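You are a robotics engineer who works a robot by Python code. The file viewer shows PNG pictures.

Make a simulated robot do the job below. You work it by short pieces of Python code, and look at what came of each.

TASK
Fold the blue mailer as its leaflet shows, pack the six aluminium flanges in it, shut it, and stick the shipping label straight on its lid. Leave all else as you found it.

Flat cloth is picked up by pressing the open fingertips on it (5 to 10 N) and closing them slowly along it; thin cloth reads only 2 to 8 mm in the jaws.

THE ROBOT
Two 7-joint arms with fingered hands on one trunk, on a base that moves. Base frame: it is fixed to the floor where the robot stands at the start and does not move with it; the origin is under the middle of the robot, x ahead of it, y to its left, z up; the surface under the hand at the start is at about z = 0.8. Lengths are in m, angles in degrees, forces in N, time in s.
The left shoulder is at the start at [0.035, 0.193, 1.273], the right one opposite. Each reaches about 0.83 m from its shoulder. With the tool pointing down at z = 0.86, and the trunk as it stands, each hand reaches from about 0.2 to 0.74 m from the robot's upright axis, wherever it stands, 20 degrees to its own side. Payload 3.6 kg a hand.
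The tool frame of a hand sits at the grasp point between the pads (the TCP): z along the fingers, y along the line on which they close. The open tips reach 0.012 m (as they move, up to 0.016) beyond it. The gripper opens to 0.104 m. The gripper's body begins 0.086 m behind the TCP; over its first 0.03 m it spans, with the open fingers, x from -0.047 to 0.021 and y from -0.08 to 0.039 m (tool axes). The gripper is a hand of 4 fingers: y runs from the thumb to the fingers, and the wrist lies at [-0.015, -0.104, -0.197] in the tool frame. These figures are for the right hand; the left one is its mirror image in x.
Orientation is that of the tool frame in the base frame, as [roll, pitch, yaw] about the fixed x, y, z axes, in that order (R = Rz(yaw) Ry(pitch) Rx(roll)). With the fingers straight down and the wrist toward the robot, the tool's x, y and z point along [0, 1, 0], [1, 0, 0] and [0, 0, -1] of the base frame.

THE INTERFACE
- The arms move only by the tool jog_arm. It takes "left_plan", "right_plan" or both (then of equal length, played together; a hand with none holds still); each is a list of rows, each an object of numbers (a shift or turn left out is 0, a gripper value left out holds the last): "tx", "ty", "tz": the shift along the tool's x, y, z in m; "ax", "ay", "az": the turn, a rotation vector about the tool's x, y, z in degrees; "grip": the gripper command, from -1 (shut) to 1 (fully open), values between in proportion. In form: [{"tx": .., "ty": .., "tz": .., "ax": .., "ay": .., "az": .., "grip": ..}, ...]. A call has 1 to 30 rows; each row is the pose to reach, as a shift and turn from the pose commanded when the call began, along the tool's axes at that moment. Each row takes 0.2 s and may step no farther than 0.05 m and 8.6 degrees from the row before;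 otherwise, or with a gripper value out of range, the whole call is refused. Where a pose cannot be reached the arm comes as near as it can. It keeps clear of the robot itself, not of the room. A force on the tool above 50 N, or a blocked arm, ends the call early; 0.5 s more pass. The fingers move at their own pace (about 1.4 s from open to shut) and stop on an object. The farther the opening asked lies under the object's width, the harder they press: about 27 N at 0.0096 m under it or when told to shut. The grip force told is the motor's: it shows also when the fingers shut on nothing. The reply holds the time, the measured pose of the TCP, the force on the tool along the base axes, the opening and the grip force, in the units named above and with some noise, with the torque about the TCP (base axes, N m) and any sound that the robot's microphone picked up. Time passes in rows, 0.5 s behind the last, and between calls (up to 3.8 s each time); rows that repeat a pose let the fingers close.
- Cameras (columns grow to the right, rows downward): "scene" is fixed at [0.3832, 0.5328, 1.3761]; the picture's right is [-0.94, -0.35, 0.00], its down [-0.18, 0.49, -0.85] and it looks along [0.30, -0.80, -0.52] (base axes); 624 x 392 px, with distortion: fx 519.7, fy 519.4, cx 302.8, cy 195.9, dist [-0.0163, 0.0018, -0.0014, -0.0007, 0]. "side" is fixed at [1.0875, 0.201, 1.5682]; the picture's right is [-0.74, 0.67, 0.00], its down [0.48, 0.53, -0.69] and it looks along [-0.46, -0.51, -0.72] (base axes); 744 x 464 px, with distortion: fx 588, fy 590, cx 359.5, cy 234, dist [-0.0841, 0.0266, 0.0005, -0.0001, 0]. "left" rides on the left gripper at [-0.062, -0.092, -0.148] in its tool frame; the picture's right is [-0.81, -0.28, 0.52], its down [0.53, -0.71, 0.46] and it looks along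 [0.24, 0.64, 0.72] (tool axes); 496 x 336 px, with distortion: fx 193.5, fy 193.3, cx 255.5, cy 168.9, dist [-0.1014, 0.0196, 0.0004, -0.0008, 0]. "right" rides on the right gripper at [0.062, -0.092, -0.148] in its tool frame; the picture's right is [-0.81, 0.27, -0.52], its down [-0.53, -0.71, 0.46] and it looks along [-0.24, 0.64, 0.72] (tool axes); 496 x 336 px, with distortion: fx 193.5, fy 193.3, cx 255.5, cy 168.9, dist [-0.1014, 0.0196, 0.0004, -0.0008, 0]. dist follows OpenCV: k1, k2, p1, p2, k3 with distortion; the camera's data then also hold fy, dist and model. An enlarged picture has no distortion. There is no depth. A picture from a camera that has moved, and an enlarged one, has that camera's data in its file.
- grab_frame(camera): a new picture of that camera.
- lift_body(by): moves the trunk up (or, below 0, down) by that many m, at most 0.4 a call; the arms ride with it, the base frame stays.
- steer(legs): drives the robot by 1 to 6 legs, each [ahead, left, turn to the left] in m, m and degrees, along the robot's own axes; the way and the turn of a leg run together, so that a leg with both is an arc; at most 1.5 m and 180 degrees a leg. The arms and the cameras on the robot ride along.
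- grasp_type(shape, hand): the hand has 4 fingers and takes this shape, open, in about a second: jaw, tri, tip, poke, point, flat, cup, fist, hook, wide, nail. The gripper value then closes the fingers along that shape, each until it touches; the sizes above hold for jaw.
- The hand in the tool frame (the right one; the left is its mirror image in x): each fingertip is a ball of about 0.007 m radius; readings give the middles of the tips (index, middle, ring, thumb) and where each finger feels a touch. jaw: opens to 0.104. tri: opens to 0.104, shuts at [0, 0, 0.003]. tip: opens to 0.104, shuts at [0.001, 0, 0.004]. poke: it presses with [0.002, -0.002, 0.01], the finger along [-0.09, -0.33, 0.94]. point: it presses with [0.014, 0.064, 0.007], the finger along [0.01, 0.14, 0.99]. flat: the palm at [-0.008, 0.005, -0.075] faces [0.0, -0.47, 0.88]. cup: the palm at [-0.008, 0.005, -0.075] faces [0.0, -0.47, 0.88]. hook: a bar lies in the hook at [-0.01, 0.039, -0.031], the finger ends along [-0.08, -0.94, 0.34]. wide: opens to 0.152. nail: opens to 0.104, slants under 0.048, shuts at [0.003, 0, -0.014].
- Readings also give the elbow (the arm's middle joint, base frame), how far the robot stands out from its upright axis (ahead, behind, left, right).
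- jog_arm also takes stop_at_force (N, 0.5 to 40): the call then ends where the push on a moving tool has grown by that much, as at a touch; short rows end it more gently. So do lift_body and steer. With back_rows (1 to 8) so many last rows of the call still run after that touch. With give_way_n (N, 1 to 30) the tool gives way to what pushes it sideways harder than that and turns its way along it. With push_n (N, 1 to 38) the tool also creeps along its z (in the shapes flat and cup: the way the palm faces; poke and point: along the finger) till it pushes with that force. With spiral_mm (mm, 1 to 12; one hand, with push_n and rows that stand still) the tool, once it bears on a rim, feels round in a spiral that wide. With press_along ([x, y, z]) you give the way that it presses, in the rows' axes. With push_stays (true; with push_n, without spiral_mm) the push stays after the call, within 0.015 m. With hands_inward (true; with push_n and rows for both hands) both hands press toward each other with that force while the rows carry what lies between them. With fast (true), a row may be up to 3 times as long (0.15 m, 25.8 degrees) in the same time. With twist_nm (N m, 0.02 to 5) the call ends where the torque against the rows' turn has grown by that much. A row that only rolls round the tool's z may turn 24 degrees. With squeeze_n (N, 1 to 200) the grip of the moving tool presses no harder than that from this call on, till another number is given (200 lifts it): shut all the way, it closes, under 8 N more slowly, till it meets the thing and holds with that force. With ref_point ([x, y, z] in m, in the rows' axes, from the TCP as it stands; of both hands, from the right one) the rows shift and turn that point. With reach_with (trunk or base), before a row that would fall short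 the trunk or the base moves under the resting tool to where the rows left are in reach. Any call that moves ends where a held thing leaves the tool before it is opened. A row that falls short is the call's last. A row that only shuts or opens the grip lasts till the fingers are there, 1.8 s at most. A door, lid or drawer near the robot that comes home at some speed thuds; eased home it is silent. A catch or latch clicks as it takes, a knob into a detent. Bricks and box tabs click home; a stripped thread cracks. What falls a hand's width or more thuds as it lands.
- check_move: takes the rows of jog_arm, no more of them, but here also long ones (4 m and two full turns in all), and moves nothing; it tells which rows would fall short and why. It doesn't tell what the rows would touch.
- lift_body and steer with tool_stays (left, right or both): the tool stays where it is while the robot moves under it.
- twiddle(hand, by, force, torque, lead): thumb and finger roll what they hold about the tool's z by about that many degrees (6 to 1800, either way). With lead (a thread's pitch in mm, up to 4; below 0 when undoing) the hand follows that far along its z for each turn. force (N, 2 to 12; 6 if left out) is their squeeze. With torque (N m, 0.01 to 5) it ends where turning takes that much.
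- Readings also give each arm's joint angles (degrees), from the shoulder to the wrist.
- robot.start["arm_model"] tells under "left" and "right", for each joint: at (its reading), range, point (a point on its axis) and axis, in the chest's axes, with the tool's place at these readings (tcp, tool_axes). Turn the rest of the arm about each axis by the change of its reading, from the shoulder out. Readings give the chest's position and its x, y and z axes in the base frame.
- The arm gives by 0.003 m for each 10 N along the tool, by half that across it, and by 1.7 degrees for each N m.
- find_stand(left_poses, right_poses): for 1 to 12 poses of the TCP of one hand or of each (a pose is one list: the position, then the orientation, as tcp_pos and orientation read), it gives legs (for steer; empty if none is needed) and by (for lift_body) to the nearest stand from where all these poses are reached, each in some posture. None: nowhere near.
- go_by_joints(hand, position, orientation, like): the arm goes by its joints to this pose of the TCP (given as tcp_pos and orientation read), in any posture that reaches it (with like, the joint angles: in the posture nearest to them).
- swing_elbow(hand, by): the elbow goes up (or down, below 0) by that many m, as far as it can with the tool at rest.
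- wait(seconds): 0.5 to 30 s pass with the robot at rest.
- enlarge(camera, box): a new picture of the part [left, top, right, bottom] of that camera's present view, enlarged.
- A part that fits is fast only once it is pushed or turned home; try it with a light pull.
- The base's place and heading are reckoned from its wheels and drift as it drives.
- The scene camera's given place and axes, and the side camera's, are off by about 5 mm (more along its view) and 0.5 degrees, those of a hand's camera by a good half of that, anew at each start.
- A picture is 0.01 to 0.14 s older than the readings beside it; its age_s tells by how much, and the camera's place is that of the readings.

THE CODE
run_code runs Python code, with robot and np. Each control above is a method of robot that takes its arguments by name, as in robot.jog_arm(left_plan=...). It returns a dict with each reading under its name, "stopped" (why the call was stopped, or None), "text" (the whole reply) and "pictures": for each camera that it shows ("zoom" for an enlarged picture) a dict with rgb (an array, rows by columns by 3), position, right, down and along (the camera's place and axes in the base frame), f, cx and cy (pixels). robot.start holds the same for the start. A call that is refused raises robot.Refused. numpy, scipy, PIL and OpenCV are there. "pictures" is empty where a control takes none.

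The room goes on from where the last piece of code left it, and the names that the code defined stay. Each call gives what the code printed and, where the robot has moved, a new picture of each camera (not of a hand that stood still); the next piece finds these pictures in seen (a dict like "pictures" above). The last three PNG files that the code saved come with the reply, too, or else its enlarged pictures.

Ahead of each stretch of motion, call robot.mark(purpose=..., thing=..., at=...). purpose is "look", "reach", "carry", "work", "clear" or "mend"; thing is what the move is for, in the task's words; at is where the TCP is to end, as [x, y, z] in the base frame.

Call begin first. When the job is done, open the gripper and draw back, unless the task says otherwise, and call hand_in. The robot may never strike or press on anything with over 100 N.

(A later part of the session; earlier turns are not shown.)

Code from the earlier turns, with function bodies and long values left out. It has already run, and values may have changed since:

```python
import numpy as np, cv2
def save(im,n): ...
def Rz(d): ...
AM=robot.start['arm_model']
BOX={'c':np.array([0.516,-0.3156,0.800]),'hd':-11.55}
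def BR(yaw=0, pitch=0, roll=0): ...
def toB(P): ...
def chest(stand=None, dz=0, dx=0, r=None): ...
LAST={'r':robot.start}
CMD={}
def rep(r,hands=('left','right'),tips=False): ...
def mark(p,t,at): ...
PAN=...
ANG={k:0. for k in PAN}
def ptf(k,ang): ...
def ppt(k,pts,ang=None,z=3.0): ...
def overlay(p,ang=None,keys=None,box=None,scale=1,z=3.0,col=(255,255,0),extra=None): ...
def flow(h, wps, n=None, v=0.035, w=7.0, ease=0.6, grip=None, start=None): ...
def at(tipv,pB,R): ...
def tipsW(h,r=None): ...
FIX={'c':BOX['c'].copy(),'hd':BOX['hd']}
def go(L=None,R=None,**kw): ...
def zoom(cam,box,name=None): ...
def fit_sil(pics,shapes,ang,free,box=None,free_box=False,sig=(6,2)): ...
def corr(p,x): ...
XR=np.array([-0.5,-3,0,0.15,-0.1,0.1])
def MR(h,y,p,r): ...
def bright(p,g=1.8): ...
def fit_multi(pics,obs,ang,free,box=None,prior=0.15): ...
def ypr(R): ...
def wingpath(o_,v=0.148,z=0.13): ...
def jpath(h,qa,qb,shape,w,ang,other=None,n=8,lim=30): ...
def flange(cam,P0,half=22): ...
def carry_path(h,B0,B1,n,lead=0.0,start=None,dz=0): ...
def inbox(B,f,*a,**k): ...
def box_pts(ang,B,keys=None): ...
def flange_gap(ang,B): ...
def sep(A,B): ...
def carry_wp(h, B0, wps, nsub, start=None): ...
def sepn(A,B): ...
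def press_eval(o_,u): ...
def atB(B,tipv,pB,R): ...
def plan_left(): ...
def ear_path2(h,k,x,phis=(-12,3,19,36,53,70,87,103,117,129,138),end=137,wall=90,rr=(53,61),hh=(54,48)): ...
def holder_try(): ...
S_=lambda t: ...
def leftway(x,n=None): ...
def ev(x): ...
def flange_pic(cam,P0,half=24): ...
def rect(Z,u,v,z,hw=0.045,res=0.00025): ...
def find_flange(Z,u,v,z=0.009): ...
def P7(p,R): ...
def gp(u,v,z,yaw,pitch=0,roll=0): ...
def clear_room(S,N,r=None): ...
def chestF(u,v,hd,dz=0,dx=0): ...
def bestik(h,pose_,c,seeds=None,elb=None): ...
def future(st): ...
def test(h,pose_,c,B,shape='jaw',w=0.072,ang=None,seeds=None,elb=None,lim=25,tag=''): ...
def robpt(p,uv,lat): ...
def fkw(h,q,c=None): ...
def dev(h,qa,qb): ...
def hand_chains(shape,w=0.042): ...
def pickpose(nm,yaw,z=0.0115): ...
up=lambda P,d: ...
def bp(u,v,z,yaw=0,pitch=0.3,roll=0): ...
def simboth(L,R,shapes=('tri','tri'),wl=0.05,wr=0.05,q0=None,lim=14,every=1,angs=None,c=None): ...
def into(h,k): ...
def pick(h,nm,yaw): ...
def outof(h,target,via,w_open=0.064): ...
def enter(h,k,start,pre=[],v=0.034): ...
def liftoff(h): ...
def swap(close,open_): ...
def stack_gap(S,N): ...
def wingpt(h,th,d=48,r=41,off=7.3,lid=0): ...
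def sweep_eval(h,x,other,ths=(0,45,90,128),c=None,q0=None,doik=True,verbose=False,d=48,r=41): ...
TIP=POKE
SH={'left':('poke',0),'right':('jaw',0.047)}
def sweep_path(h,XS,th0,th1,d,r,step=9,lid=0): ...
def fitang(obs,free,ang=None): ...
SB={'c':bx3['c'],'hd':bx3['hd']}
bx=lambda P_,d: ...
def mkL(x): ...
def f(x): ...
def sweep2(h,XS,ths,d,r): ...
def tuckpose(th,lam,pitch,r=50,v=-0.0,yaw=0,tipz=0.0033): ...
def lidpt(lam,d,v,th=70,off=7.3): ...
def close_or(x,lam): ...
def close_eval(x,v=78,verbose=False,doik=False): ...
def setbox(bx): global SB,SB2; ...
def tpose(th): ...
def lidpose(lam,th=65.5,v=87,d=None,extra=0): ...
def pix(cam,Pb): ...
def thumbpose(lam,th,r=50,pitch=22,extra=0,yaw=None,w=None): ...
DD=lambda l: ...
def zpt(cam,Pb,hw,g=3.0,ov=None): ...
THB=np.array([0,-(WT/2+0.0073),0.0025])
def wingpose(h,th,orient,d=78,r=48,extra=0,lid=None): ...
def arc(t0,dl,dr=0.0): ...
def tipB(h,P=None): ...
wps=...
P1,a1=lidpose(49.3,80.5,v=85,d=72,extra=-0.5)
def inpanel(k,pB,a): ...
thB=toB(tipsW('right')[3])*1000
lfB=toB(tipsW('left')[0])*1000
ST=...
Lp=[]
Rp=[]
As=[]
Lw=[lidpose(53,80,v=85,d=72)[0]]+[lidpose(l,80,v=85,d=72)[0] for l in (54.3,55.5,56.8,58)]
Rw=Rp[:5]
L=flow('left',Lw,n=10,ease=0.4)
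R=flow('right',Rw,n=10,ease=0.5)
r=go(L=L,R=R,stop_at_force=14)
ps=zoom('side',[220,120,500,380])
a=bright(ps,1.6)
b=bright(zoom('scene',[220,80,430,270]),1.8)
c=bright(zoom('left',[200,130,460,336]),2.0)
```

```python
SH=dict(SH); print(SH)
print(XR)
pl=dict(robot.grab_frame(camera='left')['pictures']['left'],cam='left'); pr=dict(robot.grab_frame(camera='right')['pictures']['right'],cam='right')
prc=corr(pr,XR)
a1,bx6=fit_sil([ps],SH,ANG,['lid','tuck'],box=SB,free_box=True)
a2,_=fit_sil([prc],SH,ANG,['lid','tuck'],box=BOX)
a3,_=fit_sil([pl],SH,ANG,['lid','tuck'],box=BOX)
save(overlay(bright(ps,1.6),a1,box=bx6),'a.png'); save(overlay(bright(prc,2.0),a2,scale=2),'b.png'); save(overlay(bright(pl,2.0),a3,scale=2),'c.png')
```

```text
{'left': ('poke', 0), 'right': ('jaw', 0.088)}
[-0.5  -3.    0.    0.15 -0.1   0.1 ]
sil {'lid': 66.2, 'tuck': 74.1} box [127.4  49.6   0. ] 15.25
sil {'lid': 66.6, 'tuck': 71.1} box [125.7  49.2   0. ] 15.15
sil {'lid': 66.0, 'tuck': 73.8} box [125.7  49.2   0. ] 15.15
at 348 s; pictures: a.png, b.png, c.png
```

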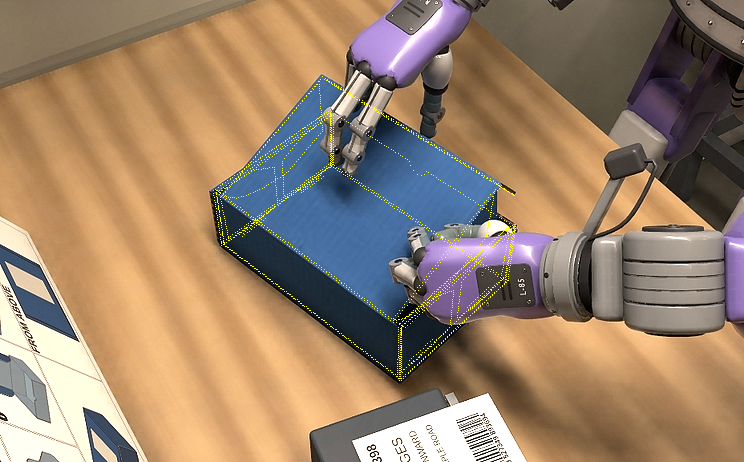

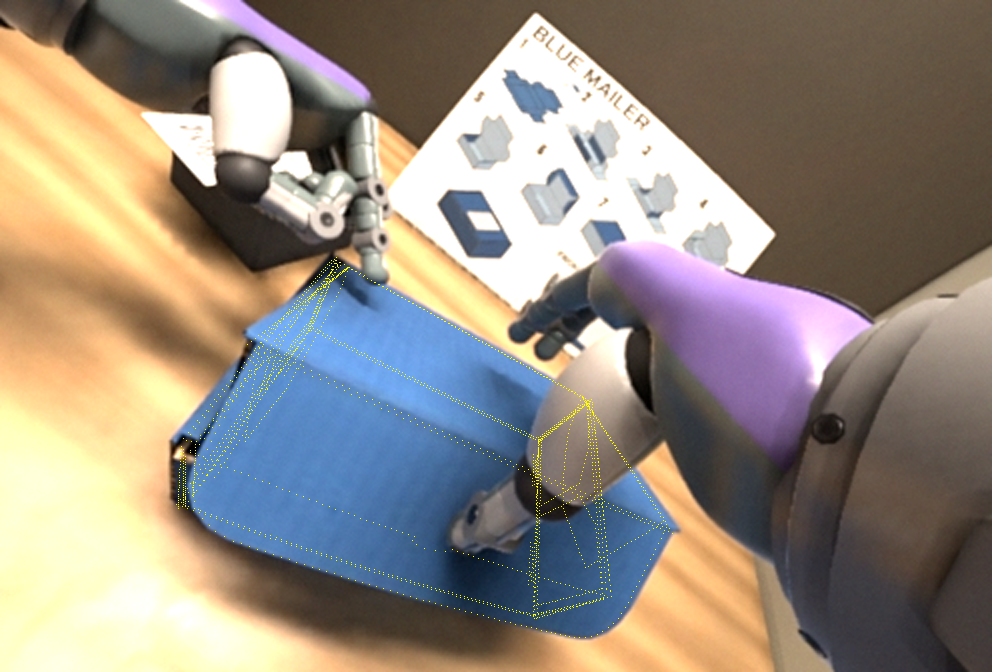

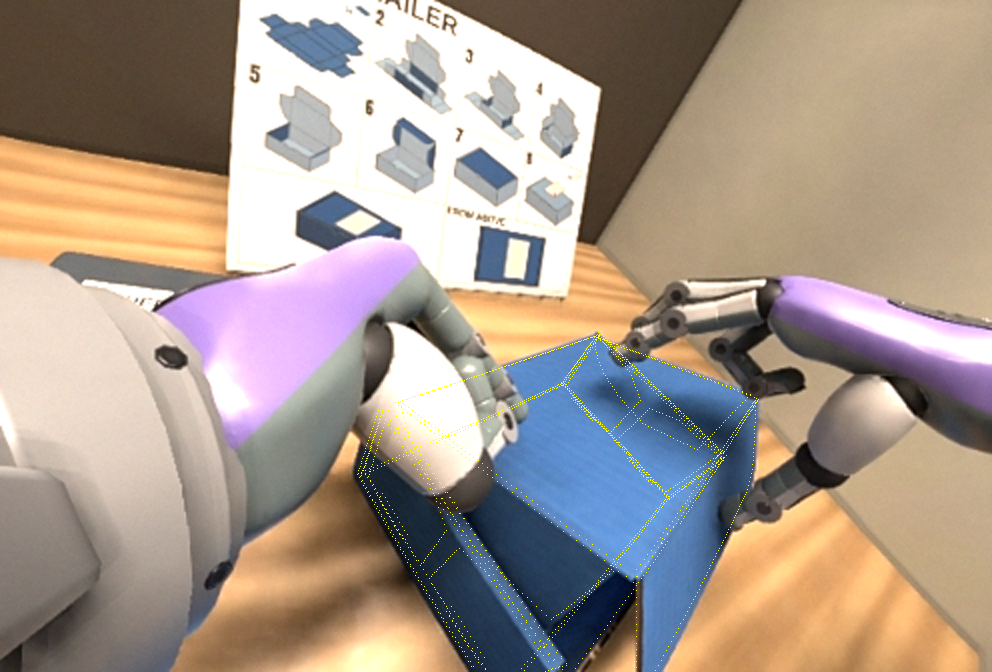

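```python
SH['right']=('tri',0.088)
ANG.update(back=90,lid=66.2,tuck=73.6)
thB=toB(tipsW('right')[3])*1000; lfB=toB(tipsW('left')[0])*1000
print(inpanel('tuck',thB,ANG).round(1),inpanel('lid',lfB,ANG).round(1), toB(CMD['right'][0]+CMD['right'][1]@THB)*1000, tipB('left'))
ST=[(64.5,78,30.5,13),(62.5,84,30,13),(61,91,29.5,14),(60.5,98,29,15),(60.5,105,28.5,16),(63,106,28.5,16),(66,106,28.5,16),(69,104,28.5,16),(72,102,27,16)]
Lp=[];Rp=[];As=[]
for i,(lam,th,r_,pt) in enumerate(ST):
    P,a=lidpose(max(lam,60.5) if i>3 else 60.5,th,v=[66,50,45,45,45,45,45,45,45][i],d=68); Lp.append(P)
    Q,a=thumbpose(lam,th,r_,pt); Rp.append(Q); As.append(a)
    print(lam,th,(toB(Q[0]+Q[1]@THB)*1000).round(1),(ppt('tuck',[(302.5+69,0)],a,z=0)[0]*1000).round(1))
qq=simboth(Lp,Rp,shapes=('poke','tri'),wl=0.0,wr=0.088,lim=20,angs=As)
print(PAN['wingL'])
```

```text
[333.6   4.   -7.8] [222.1  84.3 -19.8] [-83.6361   4.     120.0968] [ 20.6038  85.     123.117 ]
64.5 78 [-83.9   4.  123.3] [-101.1    0.    88. ]
62.5 84 [-79.9   4.  126.6] [-94.9   0.   89.8]
61 91 [-75.8   4.  128.3] [-87.5   0.   89.8]
60.5 98 [-72.4   4.  127.5] [-79.8   0.   87.5]
60.5 105 [-69.3   4.  125.9] [-71.8   0.   84.7]
63 106 [-70.8   4.  119.2] [-70.8   0.   77.9]
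66 106 [-72.8   4.  111.4] [-70.7   0.   70.2]
69 104 [-75.3   4.  103.9] [-72.5   0.   62.8]
72 102 [-77.3   4.   97.8] [-73.9   0.   55.2]
0 hh54 L [ 24  69 119] [ 28  29 -31 102  72 -42  21] e0 elb [-215  426  204] lid/index2:6 lid/ring1:13 lid/ring2:13 
        R [-35  -1 137] [ 18  23 -36 137 -11 -84  39] e0 elb [-204 -209  179] tuck/thumb3:0 tuck/thumb2:13 lid/thumb3:17
1 hh41 L [ 24  53 119] [ 29  27 -32 101  70 -42  23] e0 elb [-208  416  200] lid/index2:3 lid/ring1:12 lid/ring2:12 
        R [-31  -1 141] [ 18  23 -36 136 -11 -84  39] e0 elb [-199 -206  179] tuck/thumb3:1 tuck/thumb2:11 lid/thumb3:15
2 hh38 L [ 24  48 119] [ 30  26 -32 101  69 -42  23] e0 elb [-206  412  199] lid/index2:2 lid/ring1:10 lid/ring2:10 
        R [-27  -1 143] [ 19  23 -36 136 -11 -83  39] e0 elb [-198 -206  179] tuck/thumb3:0 tuck/thumb2:10 lid/thumb3:13
3 hh39 L [ 24  48 119] [ 30  26 -32 101  69 -42  23] e0 elb [-206  412  199] lid/index2:1 lid/ring1:10 lid/ring2:10 
        R [-24  -1 143] [ 19  23 -36 136 -12 -82  39] e0 elb [-199 -206  179] tuck/thumb3:0 tuck/thumb2:8 lid/thumb3:10
4 hh39 L [ 24  48 119] [ 30  26 -32 101  69 -42  23] e0 elb [-206  412  199] lid/index2:1 lid/ring1:10 lid/ring2:10 
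        R [-21  -1 142] [ 18  23 -36 135 -13 -81  39] e0 elb [-200 -207  179] tuck/thumb3:0 tuck/thumb2:5 lid/thumb3:7
5 hh37 L [ 23  48 117] [ 30  26 -33 102  66 -42  25] e0 elb [-207  412  199] lid/index2:1 lid/ring1:10 lid/ring2:10 
        R [-22  -1 136] [ 17  23 -36 135 -14 -79  40] e0 elb [-204 -209  179] tuck/thumb3:0 tuck/thumb2:4 lid/thumb3:6
6 hh34 L [ 21  48 114] [ 29  26 -33 103  62 -43  27] e0 elb [-208  412  198] lid/index2:1 lid/ring1:10 lid/ring2:10 
        R [-24  -1 128] [ 16  24 -37 134 -14 -78  41] e0 elb [-210 -211  179] tuck/thumb3:1 tuck/thumb2:3 lid/thumb3:5
7 hh32 L [ 19  48 111] [ 29  26 -33 104  59 -43  29] e0 elb [-209  411  197] lid/index2:1 lid/ring1:10 lid/ring2:10 
        R [-27  -1 120] [ 15  24 -37 133 -15 -76  41] e0 elb [-215 -214  180] tuck/thumb3:0 tuck/thumb2:3 lid/thumb3:4
8 hh31 L [ 17  48 108] [ 29  26 -34 105  55 -44  30] e0 elb [-211  410  196] lid/index2:1 lid/ring1:11 lid/ring2:11 
        R [-29  -1 114] [ 14  24 -37 133 -16 -75  42] e0 elb [-219 -215  180] tuck/thumb3:0 tuck/thumb2:2 lid/thumb3:4
('lid', (0, 107.5), (0, 1), [(155, 107.5), (157, 118), (162, 129), (171, 141), (190, 157), (220, 174), (273, 174), (296, 107.5)])
at 348 s; pictures: none, as the robot has not moved
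```

```python
ST=[(64.5,78,30.5,14),(62.5,84,30,16),(60.8,93,29.5,18)]
Lw=[lidpose(60.5,90,v=v_,d=68)[0] for v_ in (64,49,45)]
Rw=[thumbpose(*s)[0] for s in ST]
L=flow('left',Lw,n=6,ease=0.4); R=flow('right',Rw,n=6,ease=0.5)
mark('work','tuck flap of the blue mailer',R[-1][0])
r=go(L=L,R=R,stop_at_force=14)
ANG.update(back=90,lid=61,tuck=91)
def lookfit(free=('lid','tuck'),show=True):
    global ps,pl,prc
    ps=zoom('side',[220,120,500,380])
    pl=dict(robot.grab_frame(camera='left')['pictures']['left'],cam='left'); prc=corr(dict(robot.grab_frame(camera='right')['pictures']['right'],cam='right'),XR)
    a1,bx_=fit_sil([ps],SH,ANG,list(free),box=SB,free_box=True)
    B={'c':bx_['c']+Rz(FIX['hd'])@np.array([-0.0012,0,0]),'hd':bx_['hd']}
    a2,_=fit_sil([prc],SH,a1,list(free),box=B); a3,_=fit_sil([pl],SH,a1,list(free),box=B)
    if show: save(overlay(bright(ps,1.6),a1,box=bx_),'a.png'); save(overlay(bright(prc,2.0),a2,box=B,scale=2),'b.png'); save(overlay(bright(pl,2.0),a3,box=B,scale=2),'c.png')
    return a1,bx_
a1,bx6=lookfit()
```

```text
t 350.3 stopped: None
  left tcpB [ 26.   47.8 119.6] F [-0.4  0.6 -0.3] w 0.0001 ff 0.1 elbowB [-0.227  0.437  0.198] q [ 30  26 -32 101  69 -42  23]
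    tipsB [[25.9, 43.9, 120.3], [39.2, 90.5, 137.2], [42.6, 105.0, 129.2], [35.2, 78.3, 147.2]]
  right tcpB [-27.4  -0.5 146.3] F [-1.3 -0.4  2.1] w 0.0861 ff 0.1 elbowB [-0.394 -0.164  0.181] q [ 16  24 -36 137 -15 -79  40]
    tipsB [[22.7, 4.0, 158.3], [21.1, -14.7, 158.9], [-52.9, -23.6, 195.5], [-75.6, 4.1, 127.2]]
   | right_touch: [-, -, -, [0.0001, -0.0491, 0.0087]]
   | left joints allow a turn about the tool's z of: [120.0, -170.0]
   | right joints allow a turn about the tool's z of: [40.0, -310.0]
sil {'lid': 63.2, 'tuck': 75.2} box [135.6  51.    0. ] 15.14
sil {'lid': 63.0, 'tuck': 74.8} box [134.4  51.    0. ] 15.14
sil {'lid': 65.0, 'tuck': 73.6} box [134.4  51.    0. ] 15.14
at 350 s; pictures: scene, right, left, side, a.png, b.png, c.png
```

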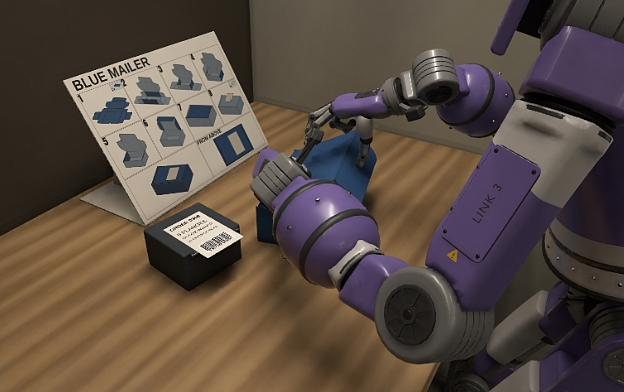

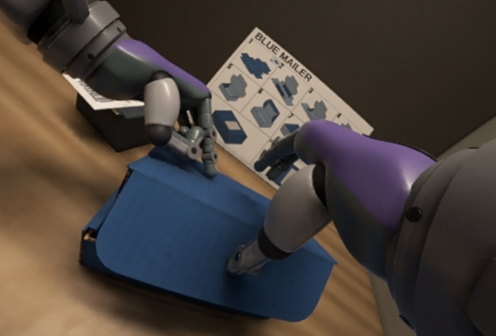

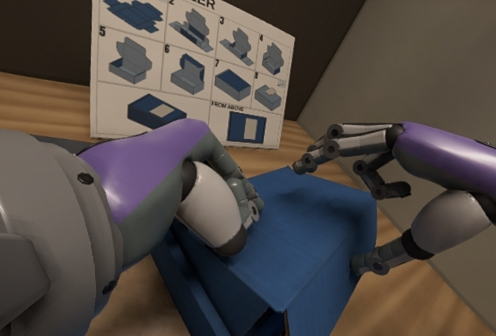

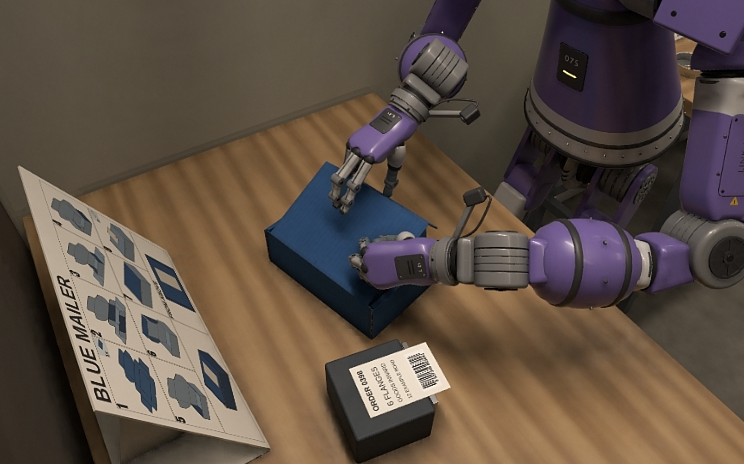

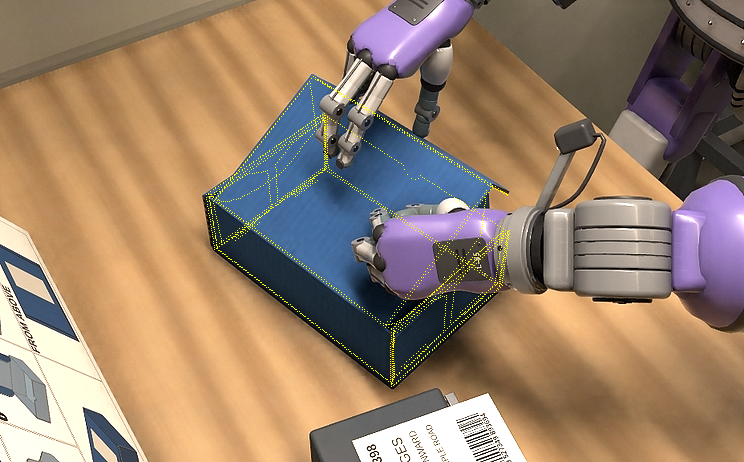

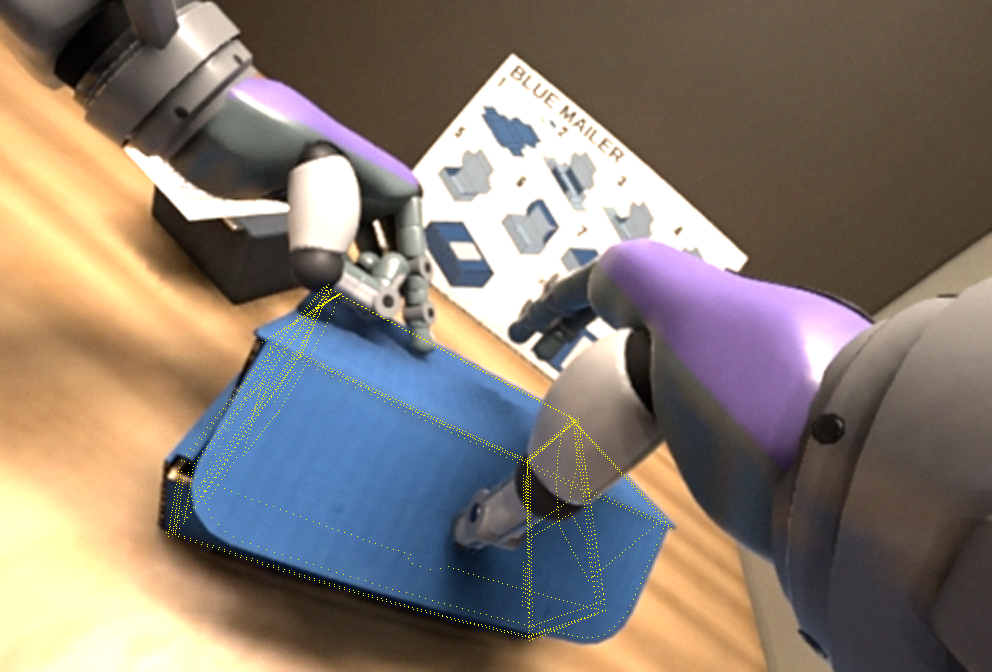

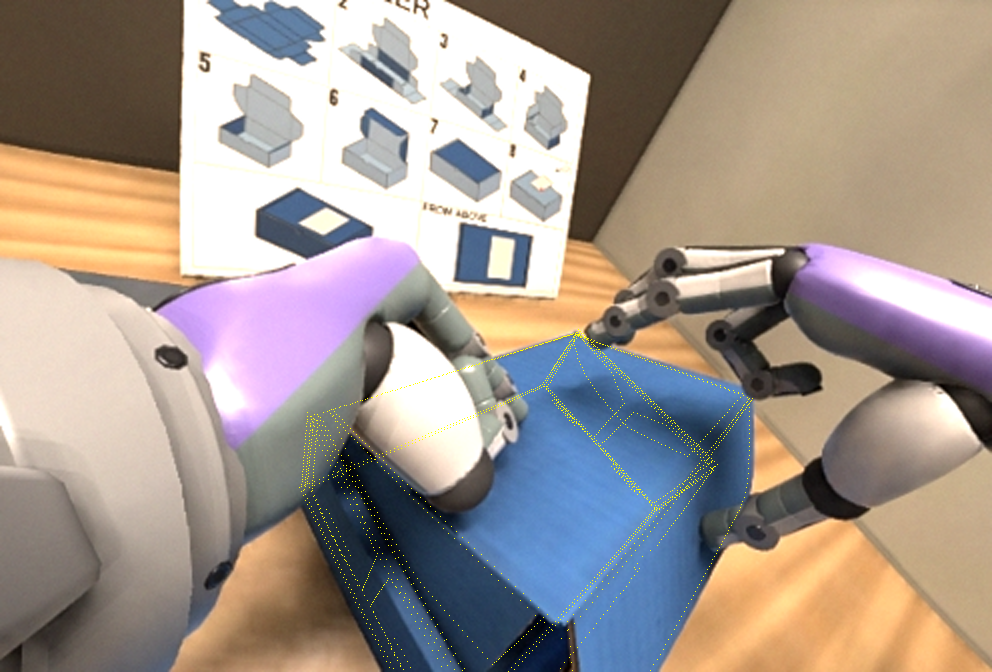

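```python
setbox(bx6); ANG.update(back=90,lid=63.2,tuck=75.2)
c=chest(r=LAST['r']); qL=np.array(LAST['r']['left_joint angles'],float)
print(AM['left']['range'])
print(ypr(CMD['left'][1]))
for o in [(24,2,60),(35,2,60),(45,0,60),(35,-10,60),(35,10,55),(45,0,50),(30,-15,50),(30,-25,50),(40,-20,45)]:
  for v_ in (15,):
    P=at(TIP['left'],np.array([84.3,v_,70])/1000,MR('left',*o))
    test('left',P,c,BOX,shape='poke',w=0,seeds=[qL],tag=str((o,v_)))
```

```text
[[-66.0, 170.0], [-23.0, 147.0], [-147.0, 147.0], [2.0, 144.0], [-164.0, 164.0], [-115.0, 115.0], [-172.0, 172.0]]
[-23.6744   2.1571 -56.5429]
    ((24, 2, 60), 15) e0 [ 40  13 -29  70  84 -44  -3] elb [-143.  349.  199.] d 0.526 back/index2:-0 lid/thumb3:1 lid/thumb2:1 lid/thumb1:3 lid/index2:4 back/thumb3:5 back/thumb2:5
    ((35, 2, 60), 15) e0 [ 47   9 -26  56  89 -58 -16] elb [-105.  333.  219.] d 0.558 back/index2:-0 lid/index2:3 lid/thumb3:4 lid/thumb2:4 back/thumb3:5 back/thumb2:5 lid/thumb1:8
    ((45, 0, 60), 15) e0 [ 58   4 -24  36  89 -69 -27] elb [-59. 312. 255.] d 0.588 back/index2:-0 lid/index2:3 lid/thumb3:8 lid/thumb2:8 back/thumb3:9 back/thumb2:9 disp/flange:11
    ((35, -10, 60), 15) e0 [ 52   9 -31  54  84 -61  -1] elb [-87. 336. 234.] d 0.562 back/index2:-0 lid/index2:4 lid/thumb3:10 lid/thumb2:10 back/thumb3:11 back/thumb2:11 back/index1:17
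    ((35, 10, 55), 15) e0 [ 44  10 -26  62  89 -53 -23] elb [-122.  337.  209.] d 0.545 back/index2:-0 lid/thumb3:1 lid/thumb2:1 lid/index2:3 back/thumb3:4 back/thumb2:4 lid/thumb1:4
    ((45, 0, 50), 15) e0 [ 55   9 -32  52  84 -63 -18] elb [-75. 332. 243.] d 0.565 back/index2:-1 lid/index2:3 lid/thumb3:11 lid/thumb2:11 back/thumb3:12 back/thumb2:12 back/index1:17
    ((30, -15, 50), 15) e0 [ 53  13 -38  65  72 -59  17] elb [-88. 352. 237.] d 0.539 back/index2:-0 lid/index2:4 lid/thumb3:14 lid/thumb2:14 back/thumb3:16 back/thumb2:16 back/index1:17
    ((30, -25, 50), 15) e0 [ 58  10 -39  57  71 -66  22] elb [-65. 338. 255.] d 0.556 back/index2:-0 lid/index2:4 lid/thumb3:18 lid/thumb2:18 back/index1:18 lid/index1:19 back/thumb3:19
    ((40, -20, 45), 15) e0 [ 62   7 -40  50  73 -69   7] elb [-48. 325. 270.] d 0.568 back/index2:-0 lid/index2:4 back/index1:18 lid/index1:19 lid/thumb3:19 lid/thumb2:19 back/thumb3:20
at 350 s; pictures: none, as the robot has not moved
```

```python
OB=(27,-15,51)
Lw=[at(TIP['left'],np.array([52,36,116])/1000,MR('left',25,-4,55)),
    at(TIP['left'],np.array([83,25,97])/1000,MR('left',26,-10,53)),
    at(TIP['left'],np.array([89.5,17,80])/1000,MR('left',27,-14,51.5)),
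    at(TIP['left'],np.array([84.5,13,70])/1000,MR('left',*OB))]
L=flow('left',Lw,n=7)
ST=[(62.5,81,31,18),(61.5,89,30.5,19),(60.8,98,30,20)]
Rw=[thumbpose(*s)[0] for s in ST]
R=[CMD['right']]*6+flow('right',Rw,n=6,ease=0.5)
print([(toB(x[0]+x[1]@THB)*1000).round(1) for x in R[5:]])
qq=simboth(L,R,shapes=('poke','tri'),wl=0.0,wr=0.088,lim=20)
```

```text
[array([-83.7,   4.5, 128.1]), array([-82.3,   4.1, 127.3]), array([-80.5,   3.9, 127. ]), array([-78.5,   4. , 127. ]), array([-76.4,   4. , 126.6]), array([-74.4,   4. , 126.2]), array([-73. ,   4. , 125.8])]
0 hh42 L [ 26  46 119] [ 32  26 -33  98  69 -44  24] e0 elb [-193  409  201] lid/index2:5 lid/ring1:13 lid/ring2:13 
        R [-36   0 146] [ 16  24 -37 137 -16 -79  40] e0 elb [-209 -211  178] tuck/thumb3:0 tuck/thumb2:15 lid/thumb3:19
1 hh45 L [ 42  42 118] [ 36  24 -33  94  70 -47  25] e0 elb [-173  404  206] lid/index2:11 lid/ring1:19 lid/ring2:19 
        R [-36   0 146] [ 16  24 -37 137 -16 -79  40] e0 elb [-209 -211  178] tuck/thumb3:0 tuck/thumb2:15 lid/thumb3:19
2 hh54 L [ 60  37 115] [ 41  22 -35  88  71 -50  25] e0 elb [-150  396  213] lid/index2:17 
        R [-36   0 146] [ 16  24 -37 137 -16 -79  40] e0 elb [-209 -211  178] tuck/thumb3:0 tuck/thumb2:15 lid/thumb3:19
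3 hh67 L [ 78  31 105] [ 46  20 -36  81  72 -53  23] e0 elb [-125  384  222] lid/index2:16 back/index2:20 
        R [-36   0 146] [ 16  24 -37 137 -16 -79  40] e0 elb [-209 -211  178] tuck/thumb3:0 tuck/thumb2:15 lid/thumb3:19
4 hh75 L [89 25 92] [ 50  17 -37  73  72 -55  22] e0 elb [-107  372  229] lid/index2:9 back/index2:10 
        R [-36   0 146] [ 16  24 -37 137 -16 -79  40] e0 elb [-209 -211  178] tuck/thumb3:0 tuck/thumb2:15 lid/thumb3:19
5 hh80 L [92 19 79] [ 52  15 -38  68  72 -56  21] e0 elb [-94 361 235] back/index2:5 lid/index2:6 
        R [-36   0 146] [ 16  24 -37 137 -16 -79  40] e0 elb [-209 -211  178] tuck/thumb3:0 tuck/thumb2:15 lid/thumb3:19
6 hh78 L [87 16 71] [ 52  14 -39  67  71 -56  21] e0 elb [-95 357 233] back/index2:0 lid/index2:4 lid/thumb3:13 
        R [-35  -1 146] [ 17  24 -36 137 -15 -79  40] e0 elb [-209 -211  178] tuck/thumb3:-1 tuck/thumb2:14 lid/thumb3:18
7 hh77 L [87 16 71] [ 52  14 -39  67  71 -56  21] e0 elb [-95 357 233] back/index2:0 lid/index2:4 lid/thumb3:13 
        R [-33  -1 145] [ 17  24 -36 137 -16 -79  40] e0 elb [-208 -211  178] tuck/thumb3:-3 tuck/thumb2:12 lid/thumb3:16
8 hh77 L [87 16 71] [ 52  14 -39  67  71 -56  21] e0 elb [-95 357 233] back/index2:0 lid/index2:4 lid/thumb3:13 
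        R [-31  -1 146] [ 17  24 -36 136 -16 -78  40] e0 elb [-208 -211  178] tuck/thumb3:-4 tuck/thumb2:11 lid/thumb3:14
9 hh76 L [87 16 71] [ 52  14 -39  67  71 -56  21] e0 elb [-95 357 233] back/index2:0 lid/index2:4 lid/thumb3:13 
        R [-29  -1 146] [ 17  24 -37 136 -16 -78  41] e0 elb [-208 -211  178] tuck/thumb3:-6 tuck/thumb2:9 lid/thumb3:12
10 hh75 L [87 16 71] [ 52  14 -39  67  71 -56  21] e0 elb [-95 357 233] back/index2:0 lid/index2:4 lid/thumb3:13 
        R [-27  -1 146] [ 17  24 -37 136 -17 -77  41] e0 elb [-208 -211  178] tuck/thumb3:-7 tuck/thumb2:8 lid/thumb3:11
11 hh74 L [87 16 71] [ 52  14 -39  67  71 -56  21] e0 elb [-95 357 233] back/index2:0 lid/index2:4 lid/thumb3:13 
        R [-26  -1 146] [ 17  24 -37 136 -17 -77  41] e0 elb [-208 -211  178] tuck/thumb3:-7 tuck/thumb2:6 lid/thumb3:9
at 350 s; pictures: none, as the robot has not moved
```

```python
mark('work','tuck flap of the blue mailer',R[-1][0])
r=go(L=L,R=R)
ANG.update(back=90,lid=61,tuck=93)
a1,bx7=lookfit()
```

```text
t 353.2 stopped: None
  left tcpB [87.3 15.4 69.9] F [ 2.5 -0.6 -0.3] w 0.0001 ff 0.0 elbowB [-0.141  0.357  0.232] q [ 52  14 -39  67  71 -56  22]
    tipsB [[86.2, 12.3, 69.4], [107.9, 52.6, 92.4], [110.7, 68.3, 87.0], [105.1, 38.6, 100.4]]
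  right tcpB [-26.1  -1.1 146.2] F [-3.7  1.5  2.2] w 0.0858 ff 0.1 elbowB [-0.398 -0.163  0.18 ] q [ 16  24 -36 136 -16 -76  40]
    tipsB [[23.6, 3.6, 159.6], [22.0, -15.2, 160.4], [-53.1, -23.8, 194.8], [-75.4, 4.2, 126.5]]
   | left_touch: [[-0.003, -0.0053, 0.0057], -, -, -]
   | right_touch: [-, -, -, [0.0006, -0.0506, 0.0066]]
   | left joints allow a turn about the tool's z of: [50.0, -90.0]
   | right joints allow a turn about the tool's z of: [40.0, -310.0]
sil {'lid': 62.8, 'tuck': 78.6} box [138.8  52.4   0. ] 14.58
sil {'lid': 61.1, 'tuck': 86.3} box [137.6  52.4   0. ] 14.58
sil {'lid': 68.9, 'tuck': 78.1} box [137.6  52.4   0. ] 14.58
at 353 s; pictures: scene, right, left, side, a.png, b.png, c.png
```

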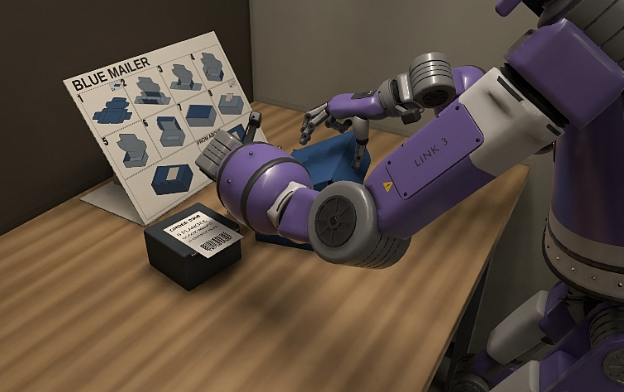

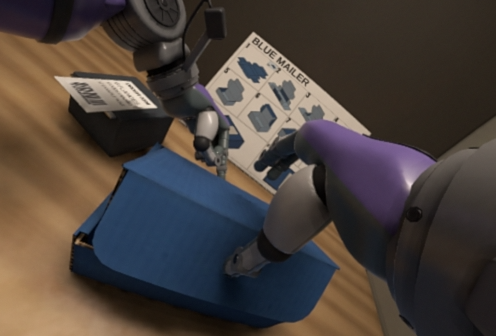

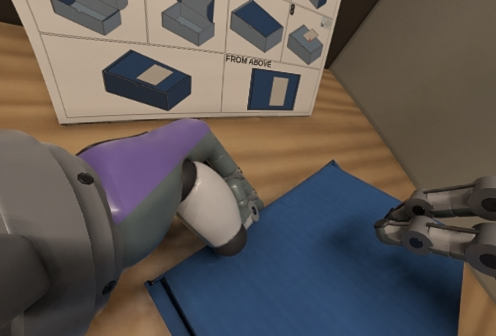

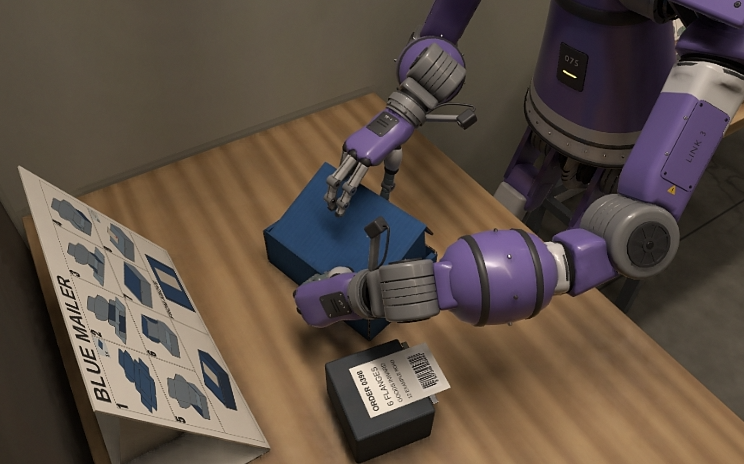

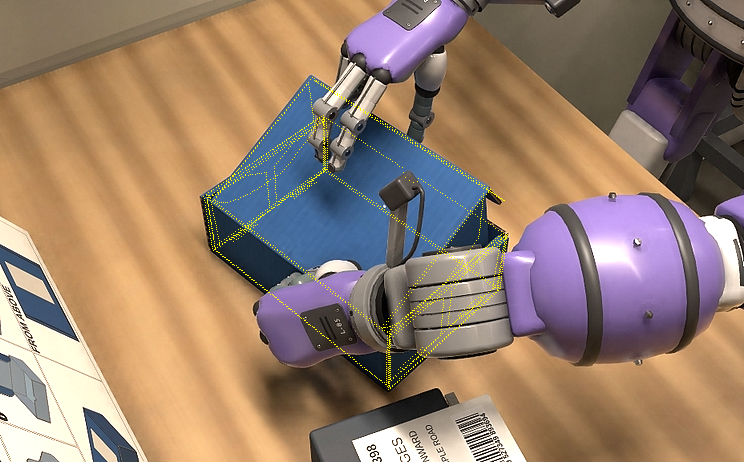

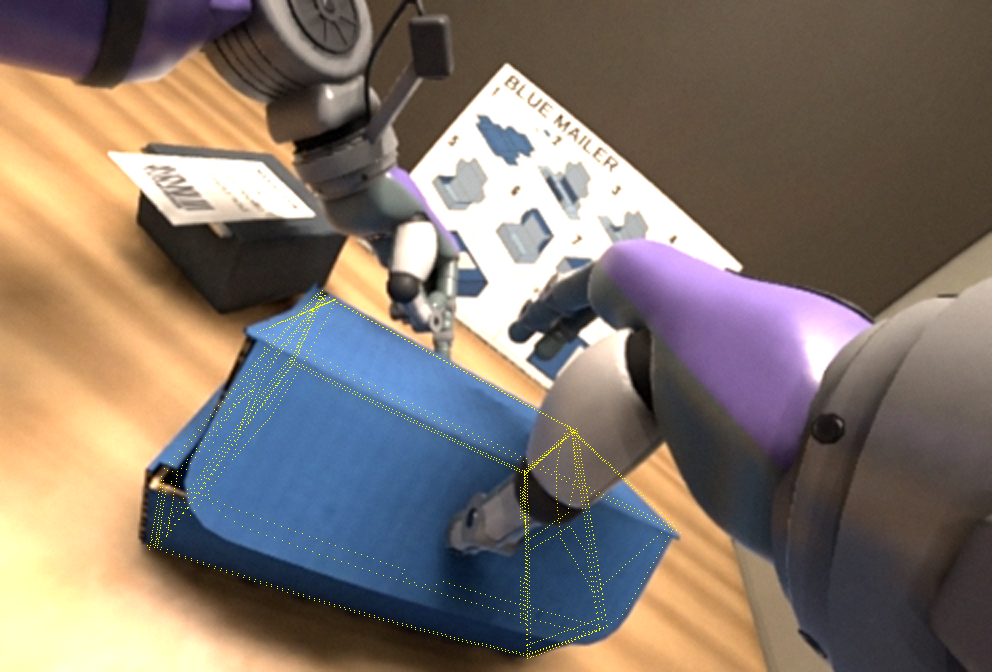

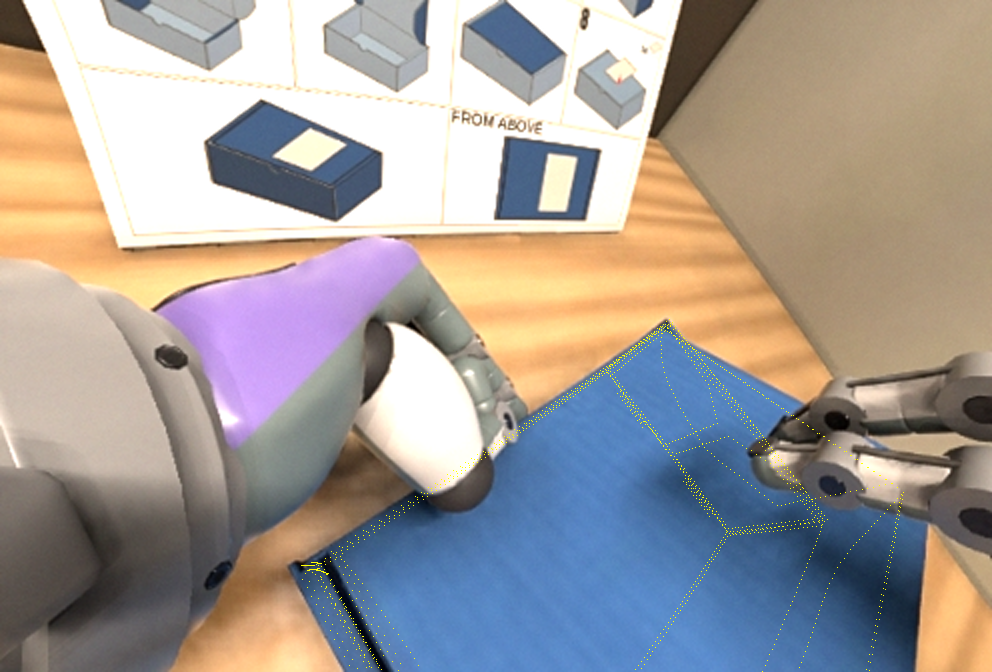

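```python
setbox(bx7)
z1=zoom('left',[130,20,330,125]); LEAFZ=[z1]; save(z1['rgb'],'c.png')
prz=corr(zoom('right',[50,130,350,336]),XR)
im=bright(prz,2.5)
for th,col in ((78,(255,0,0)),(85,(0,255,0)),(92,(255,255,0))):
    a=dict(ANG); a.update(lid=62,tuck=th); im=dict(im,rgb=overlay(im,a,keys=['tuck'],z=0,col=col))
save(cv2.resize(im['rgb'],None,fx=2,fy=2,interpolation=cv2.INTER_CUBIC),'a.png')
zs=zoom('side',[380,180,470,270]); im=bright(zs,2.5)
for th,col in ((78,(255,0,0)),(85,(0,255,0)),(92,(255,255,0))):
    a=dict(ANG); a.update(lid=62,tuck=th); im=dict(im,rgb=overlay(im,a,keys=['tuck','lid','front'],z=0,col=col,box=SB))
save(im['rgb'],'b.png')
```

```text
at 353 s; pictures: c.png, a.png, b.png
```

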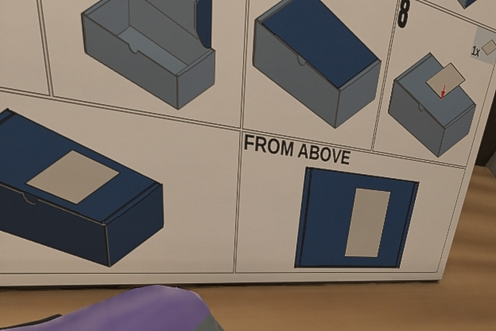

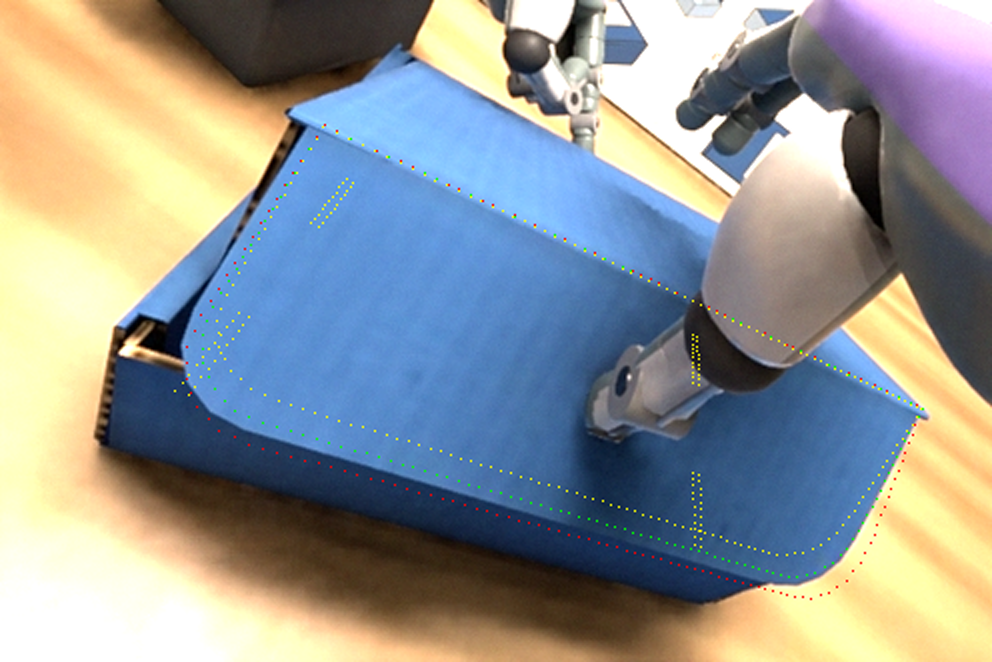

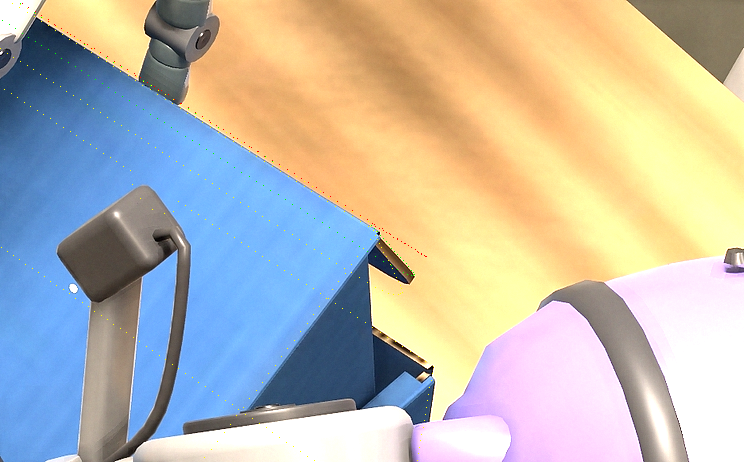

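```python
ANG.update(lid=62,tuck=83.5)
thB=toB(tipsW('right')[3])*1000; pp=inpanel('tuck',thB,ANG); print(pp.round(1))
def thm(lam,th,r_,zz=pp[2]):
    a=dict(ANG); a.update(lid=lam,tuck=th); return ppt('tuck',[(302.5+r_,pp[1])],a,z=zz)[0]*1000
cmd0=toB(CMD['right'][0]+CMD['right'][1]@THB)*1000; r0=pp[0]-302.5; off0=cmd0-thm(62,83.5,r0); print(off0.round(1))
Rw=[]
for lam,th,dr,ex,pt in [(61.7,91,-0.5,1.0,21),(61.3,98,-1,2,22),(61.3,105,-1.5,3,23)]:
    p=thm(lam,th,r0+dr)+off0+np.array([ex,0,0]); print(p.round(1)); Rw.append(at(THB,p/1000,BR(-6,pt,0)))
R=flow('right',Rw,n=6,ease=0.5)
As=[dict(ANG,lid=61.3,tuck=t) for t in np.linspace(86,107,6)]
qq=simboth(None,R,shapes=('poke','tri'),wl=0.0,wr=0.088,lim=20,every=5,angs=As)
mark('work','tuck flap of the blue mailer',R[-1][0])
r=go(R=R); rep(r,tips=True)
def tucklook(lam,ths):
    global prz,zs
    prz=corr(zoom('right',[50,130,350,336]),XR); im=bright(prz,2.5); zs=zoom('side',[380,180,470,270]); i2=bright(zs,2.0)
    for th,col in zip(ths,((255,0,0),(0,255,0),(255,255,0))):
        a=dict(ANG); a.update(lid=lam,tuck=th); im=dict(im,rgb=overlay(im,a,keys=['tuck'],z=0,col=col)); i2=dict(i2,rgb=overlay(i2,a,keys=['tuck','lid','front'],z=0,col=col,box=SB))
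    save(cv2.resize(im['rgb'],None,fx=2,fy=2,interpolation=cv2.INTER_CUBIC),'a.png'); save(i2['rgb'],'b.png')
ANG.update(lid=61.3,tuck=103)
ps=zoom('side',[220,120,500,380]); a1,bx8=fit_sil([ps],SH,ANG,['lid'],box=SB,free_box=True); setbox(bx8)
tucklook(a1['lid'],(97,103,109))
```

```text
[333.4   3.   -6.2]
[ 2.3 -0.2 -0.7]
[-72.1   2.8 124.1]
[-67.5   2.8 123.3]
[-63.2   2.8 121.8]
0 hh73 L [83 16 71] [ 52  14 -39  67  71 -56  21] e0 elb [-95 357 233] back/index2:-4 lid/index2:1 lid/thumb3:11 
        R [-28  -2 145] [ 16  24 -37 135 -17 -76  41] e0 elb [-209 -210  177] tuck/thumb3:-4 tuck/thumb2:9 lid/thumb3:14
5 hh68 L [83 16 71] [ 52  14 -39  67  71 -56  21] e0 elb [-95 357 233] back/index2:-4 lid/index2:1 lid/thumb3:11 
        R [-17  -2 144] [ 16  23 -37 133 -20 -72  42] e0 elb [-210 -208  177] tuck/thumb3:-5 tuck/thumb2:1 lid/thumb3:4
t 354.9 stopped: None
  right tcpB [-19.3  -1.3 145. ] F [-5.5  0.4  2.6] w 0.0859 ff 0.1 elbowB [-0.402 -0.165  0.179] q [ 16  23 -37 134 -20 -73  42]
    tipsB [[29.6, 3.3, 160.8], [27.9, -15.5, 161.6], [-48.8, -23.8, 192.3], [-67.3, 2.1, 123.0]]
   | left_touch: [[-0.0029, -0.0036, 0.0062], -, -, -]
   | right_touch: [-, -, -, [0.0008, -0.0479, 0.0062]]
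   | right joints allow a turn about the tool's z of: [40.0, -310.0]
t 354.9 stopped: None
  left tcpB [83.8 16.2 70.4] F [ 3.9 -0.   0.8] w 0.0001 ff 0.0 elbowB [-0.148  0.355  0.232] q [ 52  14 -39  67  71 -56  22]
    tipsB [[83.3, 12.6, 70.2], [104.0, 53.5, 92.9], [106.7, 69.3, 87.5], [101.4, 39.5, 100.9]]
  right tcpB [-19.3  -1.3 145. ] F [-5.5  0.4  2.6] w 0.0859 ff 0.1 elbowB [-0.402 -0.165  0.179] q [ 16  23 -37 134 -20 -73  42]
    tipsB [[29.6, 3.3, 160.8], [27.9, -15.5, 161.6], [-48.8, -23.8, 192.3], [-67.3, 2.1, 123.0]]
   | left_touch: [[-0.0029, -0.0036, 0.0062], -, -, -]
   | right_touch: [-, -, -, [0.0008, -0.0479, 0.0062]]
   | right joints allow a turn about the tool's z of: [40.0, -310.0]
sil {'lid': 62.0} box [140.8  51.9   0. ] 14.92
at 355 s; pictures: scene, right, side, a.png, b.png
```

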